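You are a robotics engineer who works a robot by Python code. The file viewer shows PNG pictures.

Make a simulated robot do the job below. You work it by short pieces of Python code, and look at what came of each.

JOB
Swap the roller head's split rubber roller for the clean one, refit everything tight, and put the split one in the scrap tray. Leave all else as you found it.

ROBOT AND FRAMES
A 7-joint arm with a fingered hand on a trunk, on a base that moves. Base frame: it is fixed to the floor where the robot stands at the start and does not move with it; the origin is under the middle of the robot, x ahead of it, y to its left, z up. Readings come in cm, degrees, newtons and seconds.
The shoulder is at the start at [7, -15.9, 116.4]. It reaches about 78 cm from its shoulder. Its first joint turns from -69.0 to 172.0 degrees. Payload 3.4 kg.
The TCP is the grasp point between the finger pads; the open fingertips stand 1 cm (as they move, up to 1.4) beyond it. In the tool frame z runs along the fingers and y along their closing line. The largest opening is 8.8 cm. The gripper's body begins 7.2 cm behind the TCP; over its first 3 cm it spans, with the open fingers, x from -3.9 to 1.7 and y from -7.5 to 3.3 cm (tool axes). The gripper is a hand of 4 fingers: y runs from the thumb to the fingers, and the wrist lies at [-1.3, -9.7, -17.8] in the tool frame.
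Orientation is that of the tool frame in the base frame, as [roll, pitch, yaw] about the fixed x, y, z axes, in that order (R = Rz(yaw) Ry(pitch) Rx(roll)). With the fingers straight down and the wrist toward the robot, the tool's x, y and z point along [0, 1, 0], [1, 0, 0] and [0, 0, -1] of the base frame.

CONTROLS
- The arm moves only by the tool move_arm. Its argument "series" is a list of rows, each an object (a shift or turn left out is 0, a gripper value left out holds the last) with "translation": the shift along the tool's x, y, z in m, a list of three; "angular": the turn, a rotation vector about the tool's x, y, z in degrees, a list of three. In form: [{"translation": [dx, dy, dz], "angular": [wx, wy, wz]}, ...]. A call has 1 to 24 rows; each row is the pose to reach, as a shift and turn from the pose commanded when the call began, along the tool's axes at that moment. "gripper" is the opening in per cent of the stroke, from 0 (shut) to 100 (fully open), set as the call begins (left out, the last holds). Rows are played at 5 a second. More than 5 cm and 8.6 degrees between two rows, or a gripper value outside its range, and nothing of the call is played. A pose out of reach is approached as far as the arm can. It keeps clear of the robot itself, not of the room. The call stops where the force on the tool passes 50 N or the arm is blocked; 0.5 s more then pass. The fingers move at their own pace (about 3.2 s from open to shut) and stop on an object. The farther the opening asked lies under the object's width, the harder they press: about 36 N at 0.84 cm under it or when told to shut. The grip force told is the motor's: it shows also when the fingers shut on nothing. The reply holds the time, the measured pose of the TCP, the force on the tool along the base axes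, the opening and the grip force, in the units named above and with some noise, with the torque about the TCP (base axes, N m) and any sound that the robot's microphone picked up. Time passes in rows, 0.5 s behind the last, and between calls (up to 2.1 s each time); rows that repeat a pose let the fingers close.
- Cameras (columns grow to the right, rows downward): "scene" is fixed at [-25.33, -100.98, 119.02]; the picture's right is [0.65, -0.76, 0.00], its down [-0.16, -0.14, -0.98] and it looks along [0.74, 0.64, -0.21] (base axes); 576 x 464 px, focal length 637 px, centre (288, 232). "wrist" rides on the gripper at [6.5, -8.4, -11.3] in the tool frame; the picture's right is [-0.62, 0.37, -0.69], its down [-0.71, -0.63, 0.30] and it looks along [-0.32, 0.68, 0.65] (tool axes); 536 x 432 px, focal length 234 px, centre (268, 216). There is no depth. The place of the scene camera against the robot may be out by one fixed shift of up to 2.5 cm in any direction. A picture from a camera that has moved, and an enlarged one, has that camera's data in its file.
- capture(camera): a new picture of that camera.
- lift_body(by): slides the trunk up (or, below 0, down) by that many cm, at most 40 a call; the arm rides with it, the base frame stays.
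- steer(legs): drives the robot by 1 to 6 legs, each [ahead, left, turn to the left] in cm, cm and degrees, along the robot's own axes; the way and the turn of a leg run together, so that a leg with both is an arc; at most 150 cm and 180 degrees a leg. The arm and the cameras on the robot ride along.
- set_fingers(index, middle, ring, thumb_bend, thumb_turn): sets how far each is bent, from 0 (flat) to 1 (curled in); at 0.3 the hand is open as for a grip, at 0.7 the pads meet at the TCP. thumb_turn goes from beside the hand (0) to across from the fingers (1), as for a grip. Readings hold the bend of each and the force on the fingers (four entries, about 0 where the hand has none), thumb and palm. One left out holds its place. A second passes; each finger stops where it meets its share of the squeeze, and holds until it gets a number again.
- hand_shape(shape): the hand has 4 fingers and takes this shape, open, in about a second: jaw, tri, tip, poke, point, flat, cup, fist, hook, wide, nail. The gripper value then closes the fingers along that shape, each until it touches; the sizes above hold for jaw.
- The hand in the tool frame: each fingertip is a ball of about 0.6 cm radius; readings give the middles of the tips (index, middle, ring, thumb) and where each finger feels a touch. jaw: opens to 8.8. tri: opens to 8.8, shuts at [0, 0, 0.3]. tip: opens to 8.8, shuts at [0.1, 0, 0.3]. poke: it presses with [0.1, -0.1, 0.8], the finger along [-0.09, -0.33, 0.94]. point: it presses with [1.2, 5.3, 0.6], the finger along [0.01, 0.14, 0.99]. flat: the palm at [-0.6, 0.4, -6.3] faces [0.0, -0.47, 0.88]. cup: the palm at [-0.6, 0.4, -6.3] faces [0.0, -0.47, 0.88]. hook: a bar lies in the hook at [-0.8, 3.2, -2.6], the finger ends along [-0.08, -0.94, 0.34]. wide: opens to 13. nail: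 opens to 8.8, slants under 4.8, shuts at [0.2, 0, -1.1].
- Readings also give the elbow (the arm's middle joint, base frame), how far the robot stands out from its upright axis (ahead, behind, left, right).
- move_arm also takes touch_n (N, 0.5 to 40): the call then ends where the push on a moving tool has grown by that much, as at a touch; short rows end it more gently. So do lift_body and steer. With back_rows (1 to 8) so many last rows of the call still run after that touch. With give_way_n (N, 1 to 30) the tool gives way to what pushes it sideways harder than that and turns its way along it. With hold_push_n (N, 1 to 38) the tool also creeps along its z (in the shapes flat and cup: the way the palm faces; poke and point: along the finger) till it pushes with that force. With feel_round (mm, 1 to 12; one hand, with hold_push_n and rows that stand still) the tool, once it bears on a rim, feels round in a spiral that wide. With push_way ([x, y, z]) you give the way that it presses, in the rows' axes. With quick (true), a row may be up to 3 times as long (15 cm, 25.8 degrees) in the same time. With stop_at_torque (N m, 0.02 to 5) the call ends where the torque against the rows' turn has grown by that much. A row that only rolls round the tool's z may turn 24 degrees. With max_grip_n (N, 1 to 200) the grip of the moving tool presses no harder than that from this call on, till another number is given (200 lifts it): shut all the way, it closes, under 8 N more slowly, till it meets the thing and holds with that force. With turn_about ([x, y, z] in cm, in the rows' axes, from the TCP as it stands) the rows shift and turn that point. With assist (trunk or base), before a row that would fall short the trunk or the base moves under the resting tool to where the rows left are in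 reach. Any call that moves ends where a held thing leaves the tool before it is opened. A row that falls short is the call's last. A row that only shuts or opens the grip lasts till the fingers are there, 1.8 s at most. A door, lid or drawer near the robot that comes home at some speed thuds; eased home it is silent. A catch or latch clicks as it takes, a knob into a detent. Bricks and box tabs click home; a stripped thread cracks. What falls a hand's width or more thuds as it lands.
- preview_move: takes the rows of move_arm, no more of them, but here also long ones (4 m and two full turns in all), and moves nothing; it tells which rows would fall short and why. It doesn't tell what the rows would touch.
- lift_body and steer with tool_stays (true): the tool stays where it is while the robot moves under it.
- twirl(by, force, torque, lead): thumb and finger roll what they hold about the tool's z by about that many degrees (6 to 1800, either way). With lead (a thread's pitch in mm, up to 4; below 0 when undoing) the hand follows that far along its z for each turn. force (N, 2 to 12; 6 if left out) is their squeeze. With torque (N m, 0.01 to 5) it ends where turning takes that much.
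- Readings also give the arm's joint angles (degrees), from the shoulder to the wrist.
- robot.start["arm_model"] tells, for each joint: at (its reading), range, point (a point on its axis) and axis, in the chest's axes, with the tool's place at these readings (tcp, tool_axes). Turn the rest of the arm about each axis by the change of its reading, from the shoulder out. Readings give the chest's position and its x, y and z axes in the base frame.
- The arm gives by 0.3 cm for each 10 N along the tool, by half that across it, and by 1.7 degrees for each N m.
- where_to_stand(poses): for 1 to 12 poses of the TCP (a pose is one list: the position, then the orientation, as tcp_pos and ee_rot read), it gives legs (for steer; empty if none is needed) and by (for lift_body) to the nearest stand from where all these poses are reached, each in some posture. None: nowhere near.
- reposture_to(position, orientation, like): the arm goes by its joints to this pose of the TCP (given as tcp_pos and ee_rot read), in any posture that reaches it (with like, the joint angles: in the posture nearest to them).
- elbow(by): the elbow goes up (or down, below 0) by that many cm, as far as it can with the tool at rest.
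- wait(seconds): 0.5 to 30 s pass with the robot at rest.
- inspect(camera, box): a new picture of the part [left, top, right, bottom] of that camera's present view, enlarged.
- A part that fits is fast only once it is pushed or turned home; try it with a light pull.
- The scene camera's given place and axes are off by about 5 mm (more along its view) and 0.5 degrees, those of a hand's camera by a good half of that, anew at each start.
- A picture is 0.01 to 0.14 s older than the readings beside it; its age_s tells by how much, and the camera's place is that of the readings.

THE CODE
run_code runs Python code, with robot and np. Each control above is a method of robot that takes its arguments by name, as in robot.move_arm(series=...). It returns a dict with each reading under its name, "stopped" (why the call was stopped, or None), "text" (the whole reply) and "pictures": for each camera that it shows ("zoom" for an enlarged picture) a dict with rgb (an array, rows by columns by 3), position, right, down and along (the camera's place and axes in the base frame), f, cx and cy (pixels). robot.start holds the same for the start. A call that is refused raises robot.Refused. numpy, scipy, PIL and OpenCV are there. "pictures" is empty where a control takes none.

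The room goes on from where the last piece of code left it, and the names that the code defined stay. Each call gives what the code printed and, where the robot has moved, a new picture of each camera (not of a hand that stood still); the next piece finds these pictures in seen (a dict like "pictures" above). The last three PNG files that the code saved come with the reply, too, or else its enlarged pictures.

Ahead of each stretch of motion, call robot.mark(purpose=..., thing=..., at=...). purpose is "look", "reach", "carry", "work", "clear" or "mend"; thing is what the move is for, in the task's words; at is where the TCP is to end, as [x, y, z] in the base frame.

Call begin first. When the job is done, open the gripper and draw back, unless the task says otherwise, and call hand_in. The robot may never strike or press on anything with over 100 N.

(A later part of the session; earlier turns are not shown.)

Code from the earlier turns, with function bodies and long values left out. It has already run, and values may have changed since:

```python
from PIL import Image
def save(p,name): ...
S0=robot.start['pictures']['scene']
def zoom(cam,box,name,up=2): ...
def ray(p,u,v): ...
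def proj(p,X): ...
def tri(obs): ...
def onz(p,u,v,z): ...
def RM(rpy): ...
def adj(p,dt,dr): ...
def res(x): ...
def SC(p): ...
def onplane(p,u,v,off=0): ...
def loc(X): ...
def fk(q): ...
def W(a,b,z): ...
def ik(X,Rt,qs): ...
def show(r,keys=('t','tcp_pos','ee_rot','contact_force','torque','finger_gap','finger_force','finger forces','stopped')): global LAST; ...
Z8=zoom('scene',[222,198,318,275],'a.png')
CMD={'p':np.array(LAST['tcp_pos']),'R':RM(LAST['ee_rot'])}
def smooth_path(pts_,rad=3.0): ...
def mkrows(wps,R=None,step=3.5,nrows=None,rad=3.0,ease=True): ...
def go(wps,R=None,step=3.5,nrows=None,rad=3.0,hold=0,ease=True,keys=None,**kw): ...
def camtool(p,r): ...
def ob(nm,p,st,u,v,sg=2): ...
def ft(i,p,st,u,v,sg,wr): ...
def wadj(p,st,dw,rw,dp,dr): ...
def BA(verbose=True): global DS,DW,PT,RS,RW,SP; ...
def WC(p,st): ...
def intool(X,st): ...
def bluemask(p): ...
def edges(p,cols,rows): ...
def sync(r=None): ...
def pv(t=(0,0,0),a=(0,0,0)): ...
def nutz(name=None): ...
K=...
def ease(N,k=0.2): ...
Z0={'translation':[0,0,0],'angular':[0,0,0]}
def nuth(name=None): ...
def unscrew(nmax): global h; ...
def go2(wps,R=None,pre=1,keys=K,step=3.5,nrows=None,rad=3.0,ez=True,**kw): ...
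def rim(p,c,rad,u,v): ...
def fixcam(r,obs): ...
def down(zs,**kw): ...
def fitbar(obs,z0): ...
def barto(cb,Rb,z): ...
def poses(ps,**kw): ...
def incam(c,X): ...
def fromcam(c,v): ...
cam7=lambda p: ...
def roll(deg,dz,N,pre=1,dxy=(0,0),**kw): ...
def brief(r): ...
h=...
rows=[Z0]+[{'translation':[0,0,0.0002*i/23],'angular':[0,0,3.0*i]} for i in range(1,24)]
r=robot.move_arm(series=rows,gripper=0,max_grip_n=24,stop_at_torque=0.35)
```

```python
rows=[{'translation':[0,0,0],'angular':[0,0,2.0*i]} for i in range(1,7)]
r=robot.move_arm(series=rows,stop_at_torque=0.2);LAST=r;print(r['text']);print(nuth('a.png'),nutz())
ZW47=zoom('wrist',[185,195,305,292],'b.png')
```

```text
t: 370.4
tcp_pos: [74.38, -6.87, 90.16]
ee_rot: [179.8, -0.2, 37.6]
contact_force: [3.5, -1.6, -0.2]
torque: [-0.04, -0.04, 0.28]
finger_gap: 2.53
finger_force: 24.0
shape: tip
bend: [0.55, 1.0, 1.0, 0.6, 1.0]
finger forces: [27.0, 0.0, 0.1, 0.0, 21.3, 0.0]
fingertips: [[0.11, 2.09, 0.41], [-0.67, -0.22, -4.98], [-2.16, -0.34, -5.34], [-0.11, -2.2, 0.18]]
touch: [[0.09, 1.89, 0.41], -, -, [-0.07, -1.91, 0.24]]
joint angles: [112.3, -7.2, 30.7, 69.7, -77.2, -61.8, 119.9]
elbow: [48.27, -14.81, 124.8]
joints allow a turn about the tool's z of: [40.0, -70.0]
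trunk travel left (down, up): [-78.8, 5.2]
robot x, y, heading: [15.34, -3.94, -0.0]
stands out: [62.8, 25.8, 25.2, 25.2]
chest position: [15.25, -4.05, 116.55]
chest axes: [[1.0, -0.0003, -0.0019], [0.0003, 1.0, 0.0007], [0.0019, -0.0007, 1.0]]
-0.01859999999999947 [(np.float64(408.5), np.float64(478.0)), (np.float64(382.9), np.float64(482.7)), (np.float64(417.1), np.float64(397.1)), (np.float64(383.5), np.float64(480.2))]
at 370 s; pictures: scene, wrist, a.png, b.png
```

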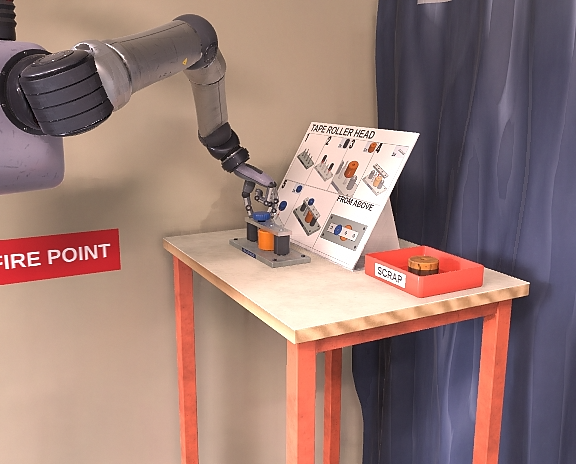

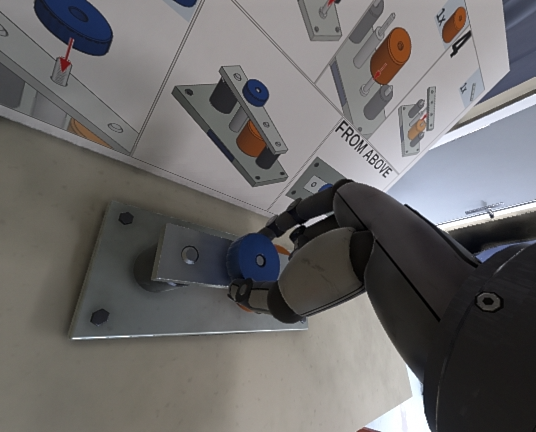

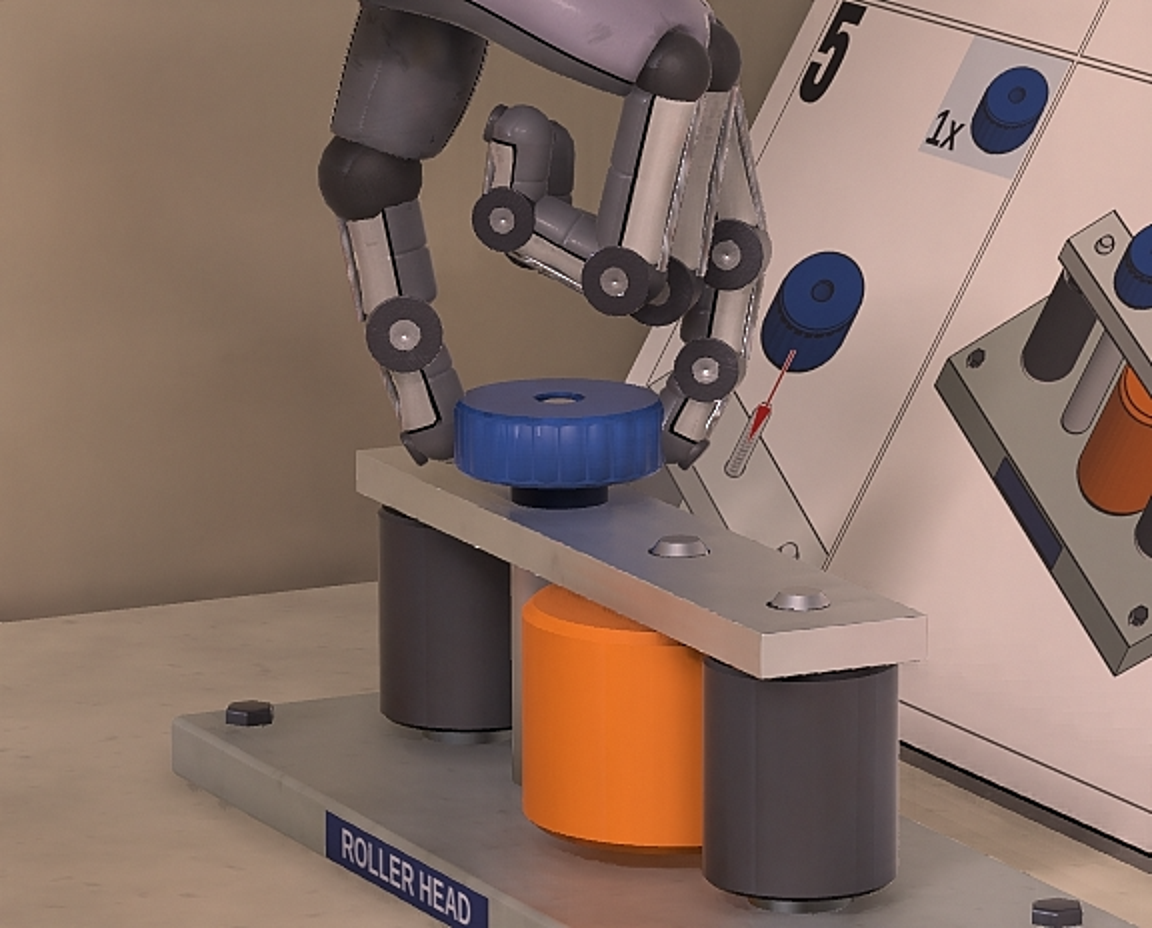

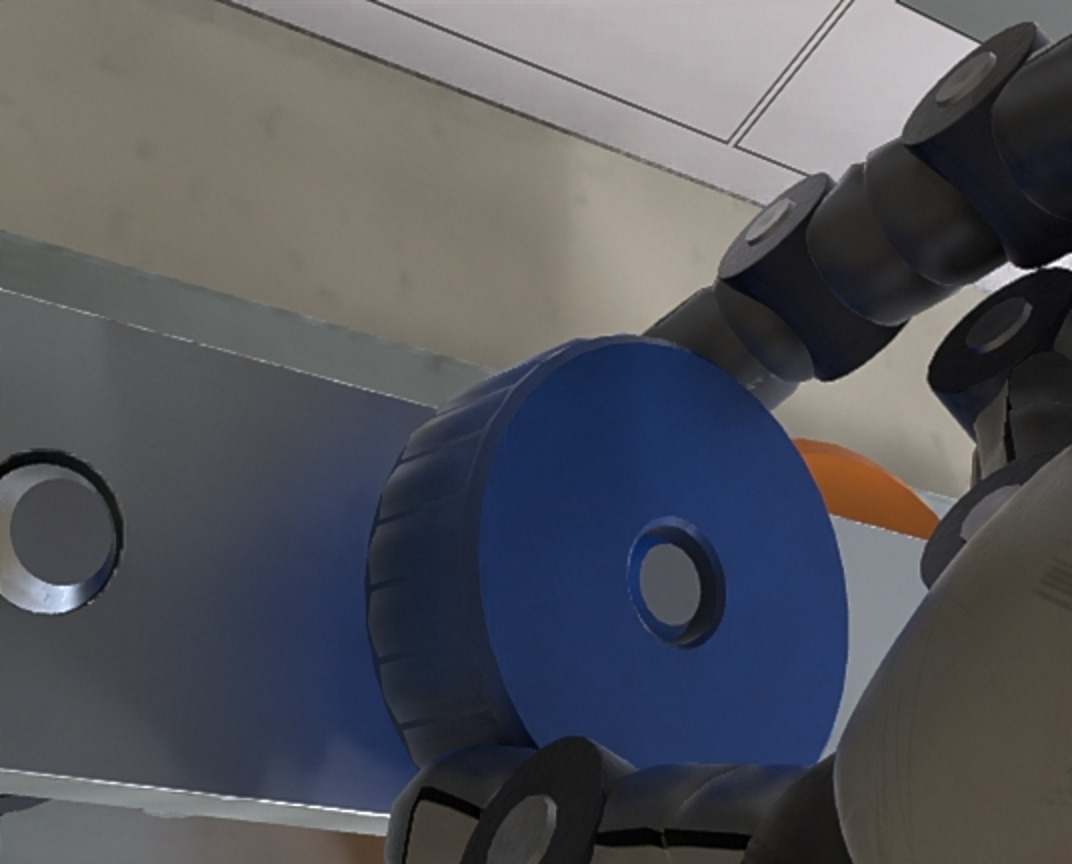

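```python
rows=[{'translation':[0,0,0],'angular':[0,0,2.0*i]} for i in range(1,14)]
r=robot.move_arm(series=rows,stop_at_torque=0.18);LAST=r;print(r['text']);print(nuth('a.png'),nutz())
ZW48=zoom('wrist',[185,195,305,292],'b.png')
```

```text
t: 374.3
tcp_pos: [74.52, -6.85, 90.13]
ee_rot: [-180.0, -0.5, 19.8]
contact_force: [4.4, -2.7, 0.3]
torque: [-0.02, -0.02, 0.4]
finger_gap: 2.53
finger_force: 24.0
shape: tip
bend: [0.56, 1.0, 1.0, 0.55, 1.0]
finger forces: [25.9, 0.1, 0.0, 0.1, 18.8, 0.1]
fingertips: [[0.17, 2.1, 0.45], [-0.67, -0.22, -4.98], [-2.16, -0.34, -5.34], [0.19, -2.02, 0.25]]
touch: [[0.2, 1.82, 0.45], -, -, [0.1, -1.8, 0.21]]
joint angles: [106.8, -11.3, 30.3, 56.0, -68.0, -73.4, 125.1]
elbow: [48.73, -12.94, 122.1]
joints allow a turn about the tool's z of: [20.0, -180.0]
trunk travel left (down, up): [-78.9, 5.1]
robot x, y, heading: [15.34, -3.94, -0.0]
stands out: [64.2, 25.8, 25.2, 25.2]
chest position: [15.3, -4.07, 116.55]
chest axes: [[1.0, -0.0004, -0.0023], [0.0004, 1.0, 0.0009], [0.0023, -0.0009, 1.0]]
stopped in row 10: the torque grew by the amount asked; the commanded pose is now the measured one
-0.016739999999999575 [(np.float64(408.7), np.float64(477.9)), (np.float64(383.0), np.float64(482.1)), (np.float64(417.4), np.float64(397.1)), (np.float64(383.4), np.float64(480.7))]
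at 374 s; pictures: scene, wrist, a.png, b.png
```

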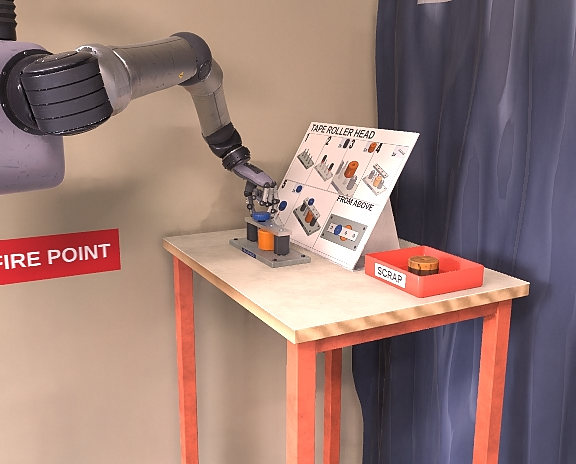

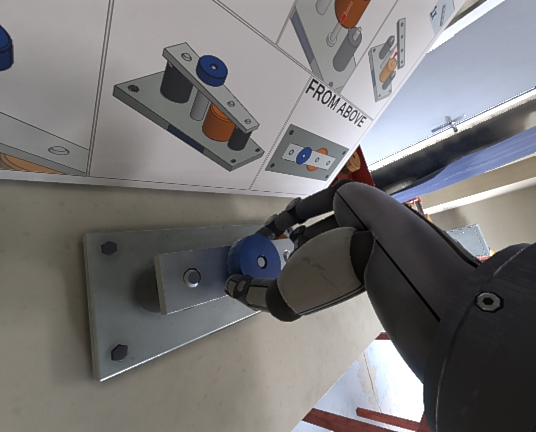

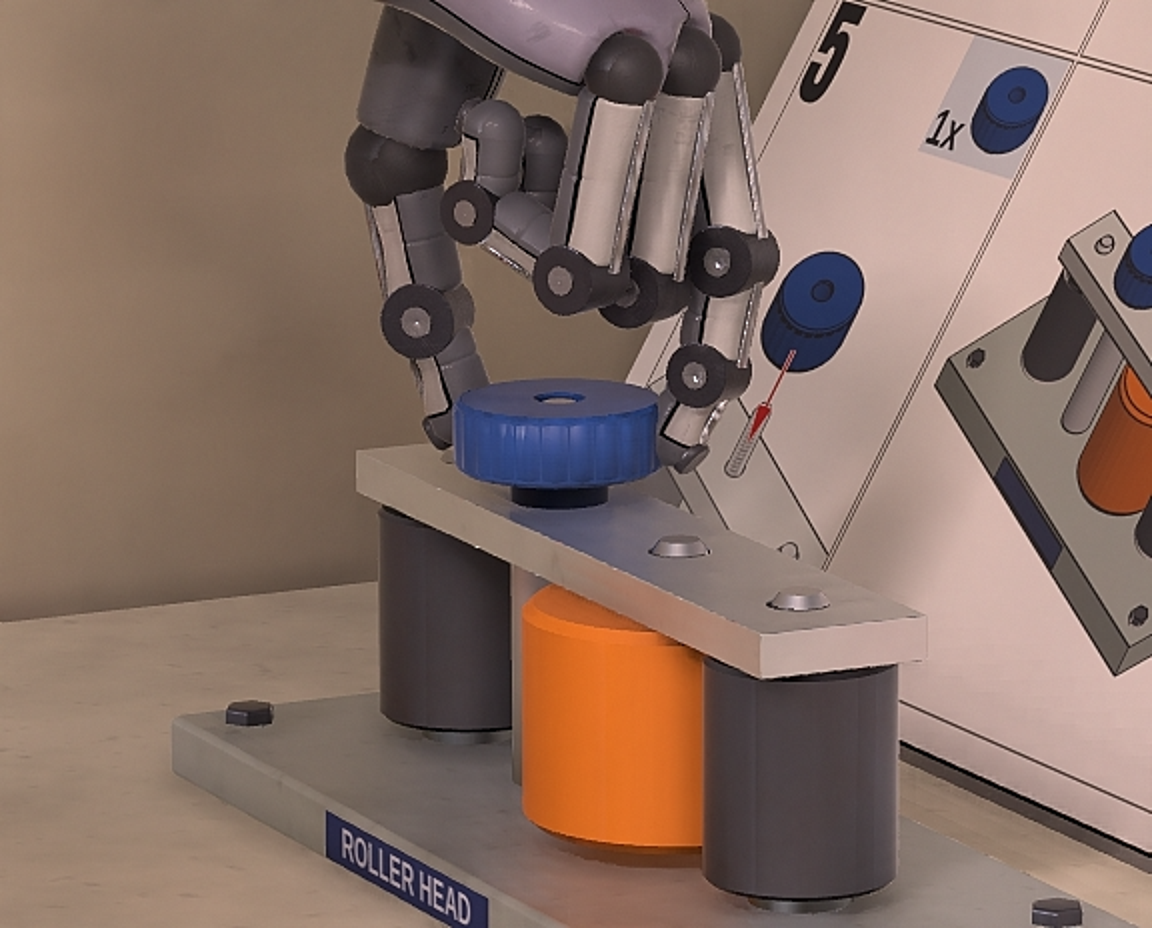

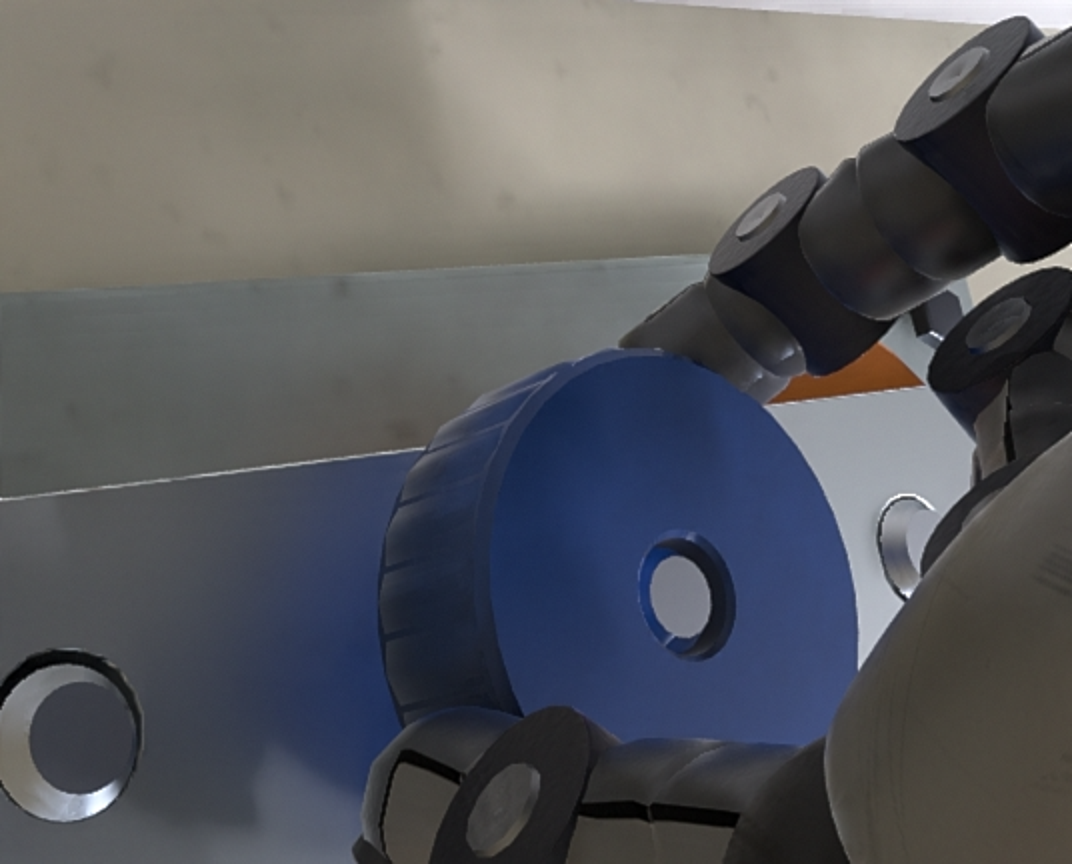

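```python
sync(LAST)
END=W(3,-9,101)
robot.mark(purpose='clear',thing='blue thumb nut and roller head',at=list(END))
r=robot.move_arm(series=[Z0],gripper=75);show(r,K)
r=go2([CMD['p']+[0,0,6],END],RM([180,0,50]),pre=0,step=2.4,rad=1.5,gripper=100,keys=None)
Z40=zoom('scene',[222,198,318,275],'a.png');Z41=zoom('scene',[350,225,540,330],'b.png')
import cv2
c=robot.capture(camera='scene')['pictures']['scene']
Image.fromarray(np.hstack([np.asarray(S0['rgb']),np.asarray(c['rgb'])]).astype(np.uint8)).save('c.png');print(nuth())
```

```text
{'t': 377.2, 'tcp_pos': [74.53, -6.89, 90.13], 'ee_rot': [-179.8, -0.4, 19.3], 'contact_force': [-0.2, 0.3, 1.1], 'torque': [0.0, 0.0, -0.02], 'finger_gap': 6.62, 'finger_force': 0.1, 'finger forces': [0.0, 0.0, 0.0, 0.1, 0.0, 0.0], 'fingertips': [[-0.01, 3.84, 0.27], [-0.65, -0.33, -3.96], [-2.11, -0.63, -4.66], [0.04, -3.97, 0.33]], 'joint angles': [106.4, -11.4, 30.1, 55.2, -67.6, -73.7, 124.7], 'stopped': None}
t: 379.5
tcp_pos: [65.34, -4.12, 101.09]
ee_rot: [179.8, 0.0, 49.3]
contact_force: [-0.3, 0.1, -0.3]
torque: [0.03, 0.0, -0.03]
finger_gap: 8.57
finger_force: 0.0
shape: tip
bend: [0.31, 0.93, 0.95, 0.33, 0.97]
finger forces: [0.0, 0.1, 0.1, 0.1, 0.0, 0.0]
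fingertips: [[0.05, 4.83, 0.19], [-0.65, -0.33, -3.96], [-2.11, -0.63, -4.66], [0.0, -4.99, 0.11]]
joint angles: [138.7, -1.6, 39.6, 100.7, -75.4, -61.6, 121.0]
elbow: [42.06, -17.19, 136.29]
joints allow a turn about the tool's z of: [100.0, -70.0]
trunk travel left (down, up): [-78.9, 5.1]
robot x, y, heading: [15.34, -3.94, -0.0]
stands out: [54.8, 25.8, 25.2, 25.2]
chest position: [14.95, -4.06, 116.54]
chest axes: [[1.0, -0.0004, -0.0006], [0.0004, 1.0, 0.0004], [0.0006, -0.0004, 1.0]]
cmd [ 65.297  -4.178 101.   ] [  3.  -9. 101.] meas [  3.07   -8.981 101.09 ]
0.0027900000000001053
at 380 s; pictures: scene, wrist, a.png, b.png, c.png
```

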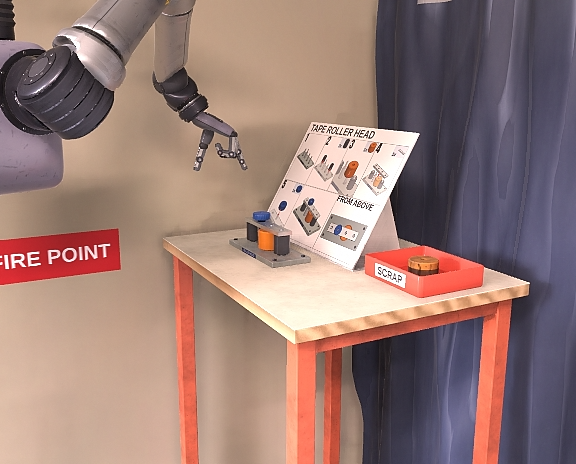

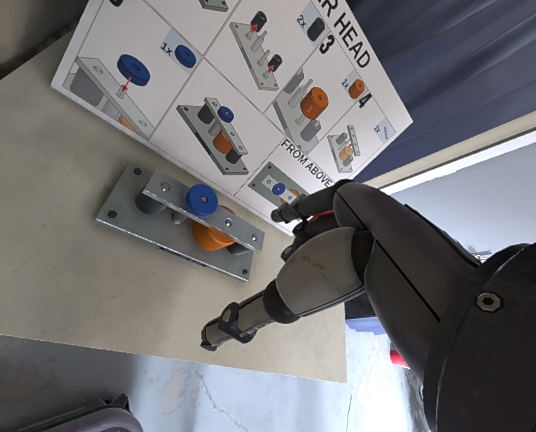

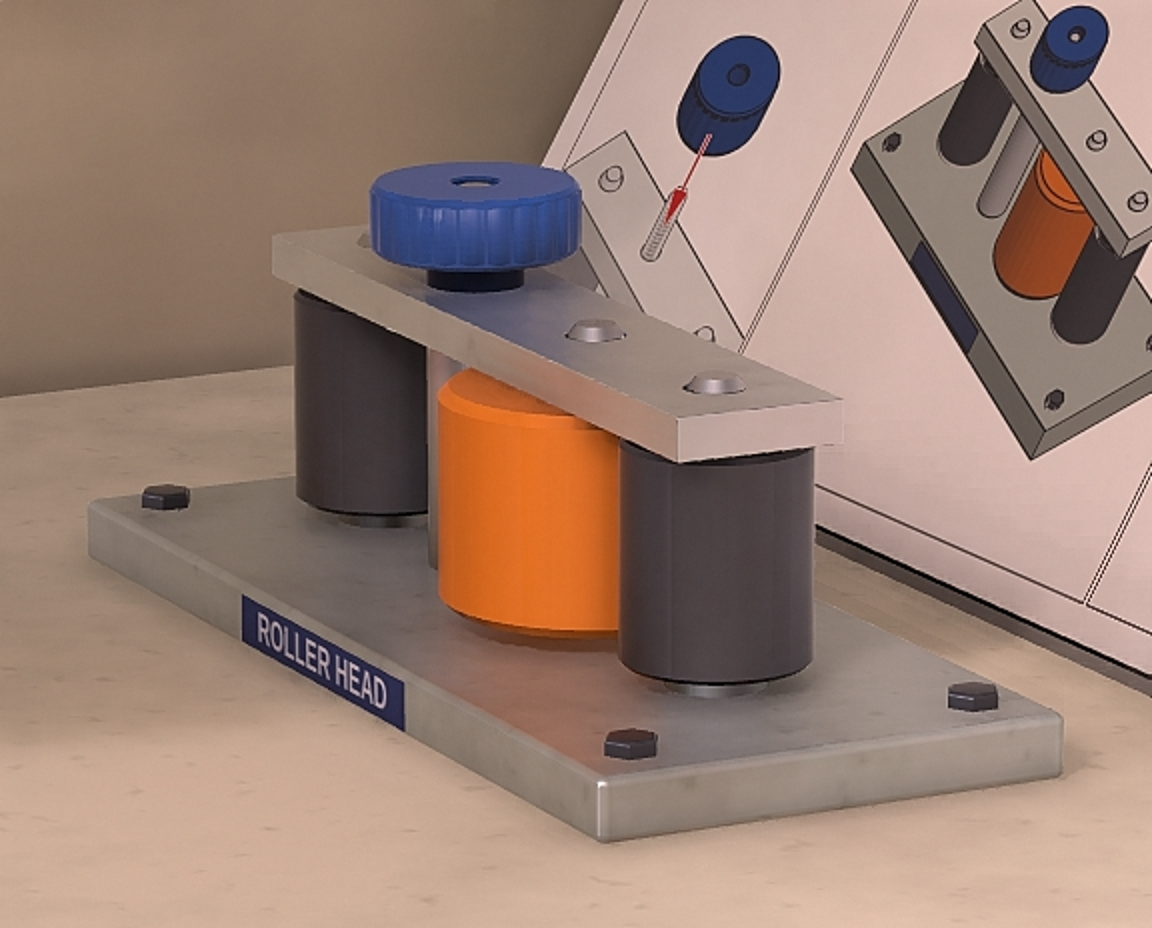

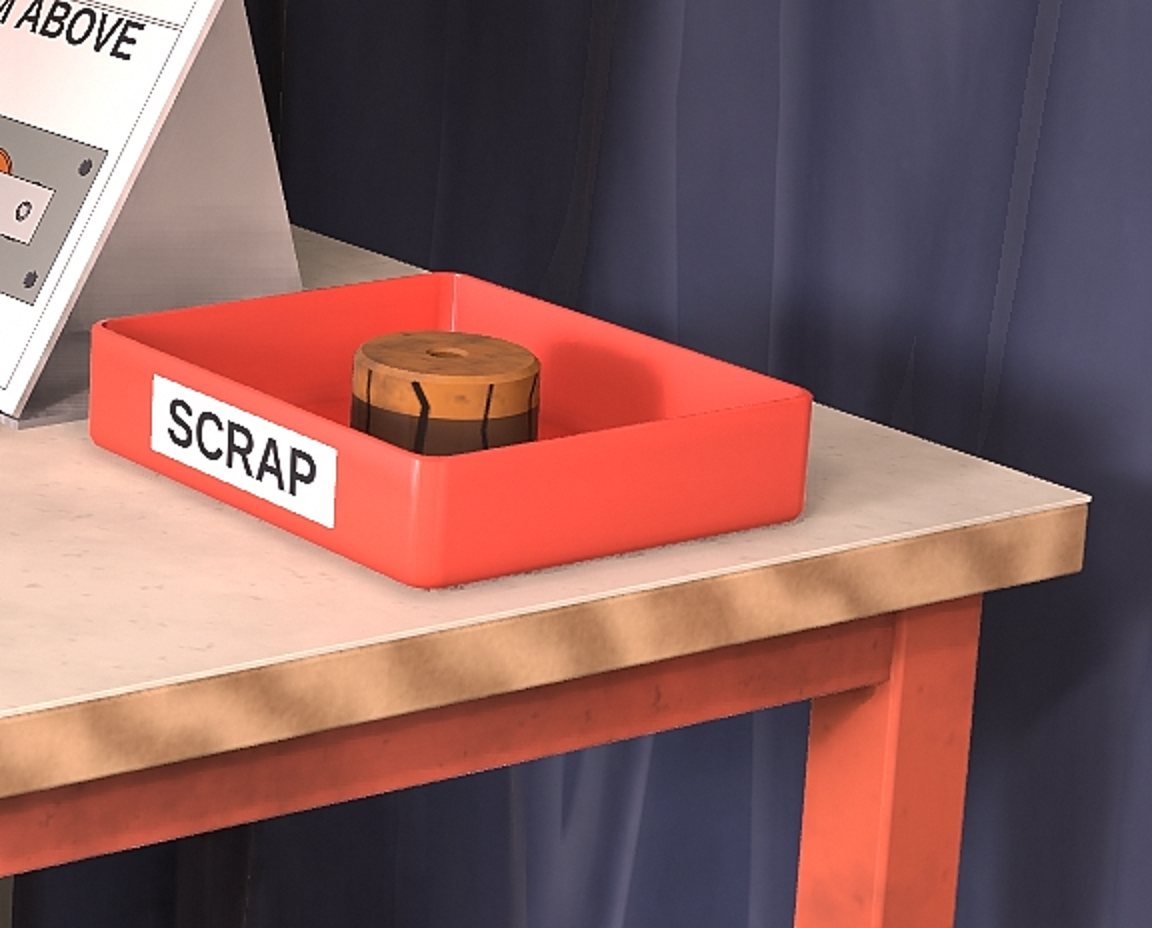

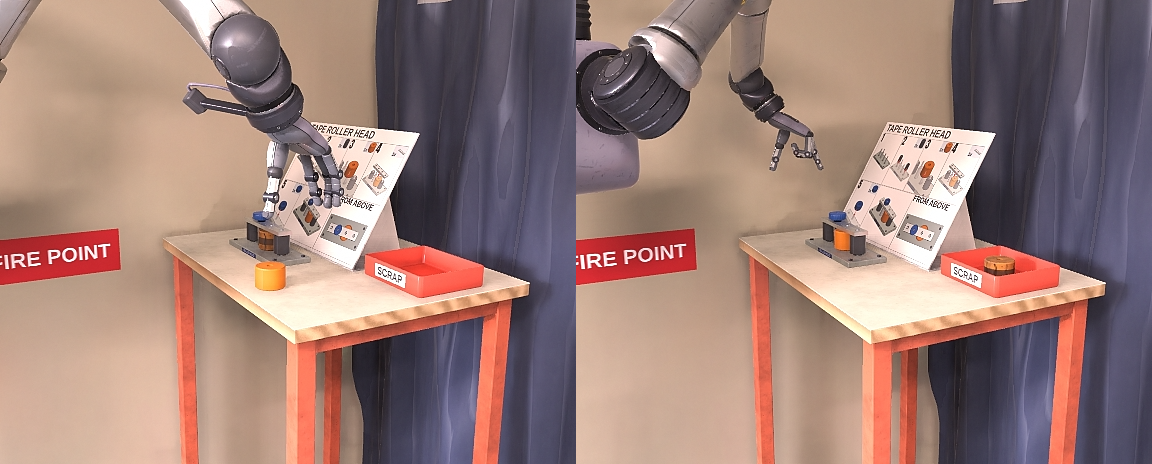

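```python
def prof(p,cols,rows,sign):
    a=p['rgb'].astype(float);out=[]
    for c in range(*cols,4):
        b=a[rows[0]:rows[1],c:c+4,0].mean(1);hi,lo=(b[:3].mean(),b[-3:].mean())
        out.append(rows[0]+np.clip((b-lo)/(hi-lo),-0.2,1.2).sum())
    return np.mean(out)
for nm,cols,rows in[('top',(440,510),(154,172)),('bottomL',(400,424),(258,276)),('bottomR',(528,548),(259,277)),('collar',(455,495),(282,299))]:
    print(nm,round(prof(Z8,cols,rows,1),2),round(prof(Z40,cols,rows,1),2))
a=np.hstack([Z8['rgb'][140:320,350:600],Z40['rgb'][140:320,350:600]]);Image.fromarray(a).resize((1500,540),Image.BICUBIC).save('a.png')
```

```text
top 162.05 162.16
bottomL 266.14 266.53
bottomR 265.52 265.69
collar 292.47 292.51
at 380 s; pictures: a.png
```

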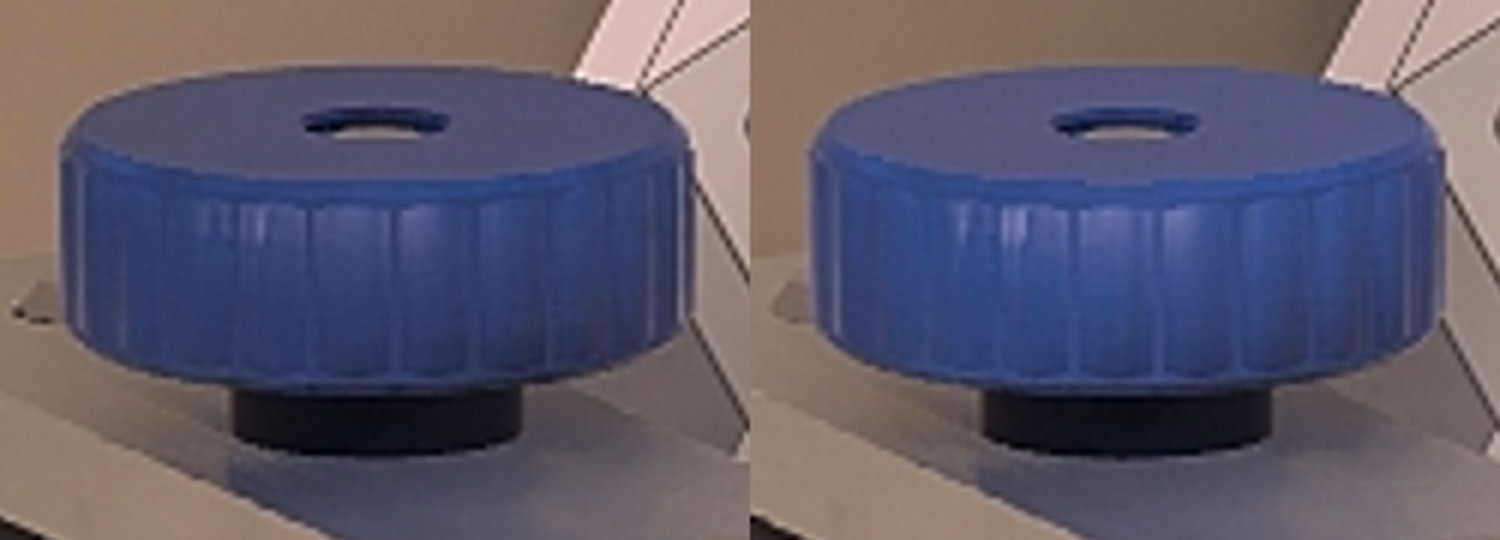

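Request:
hand_in()

```text
Handed in.
```

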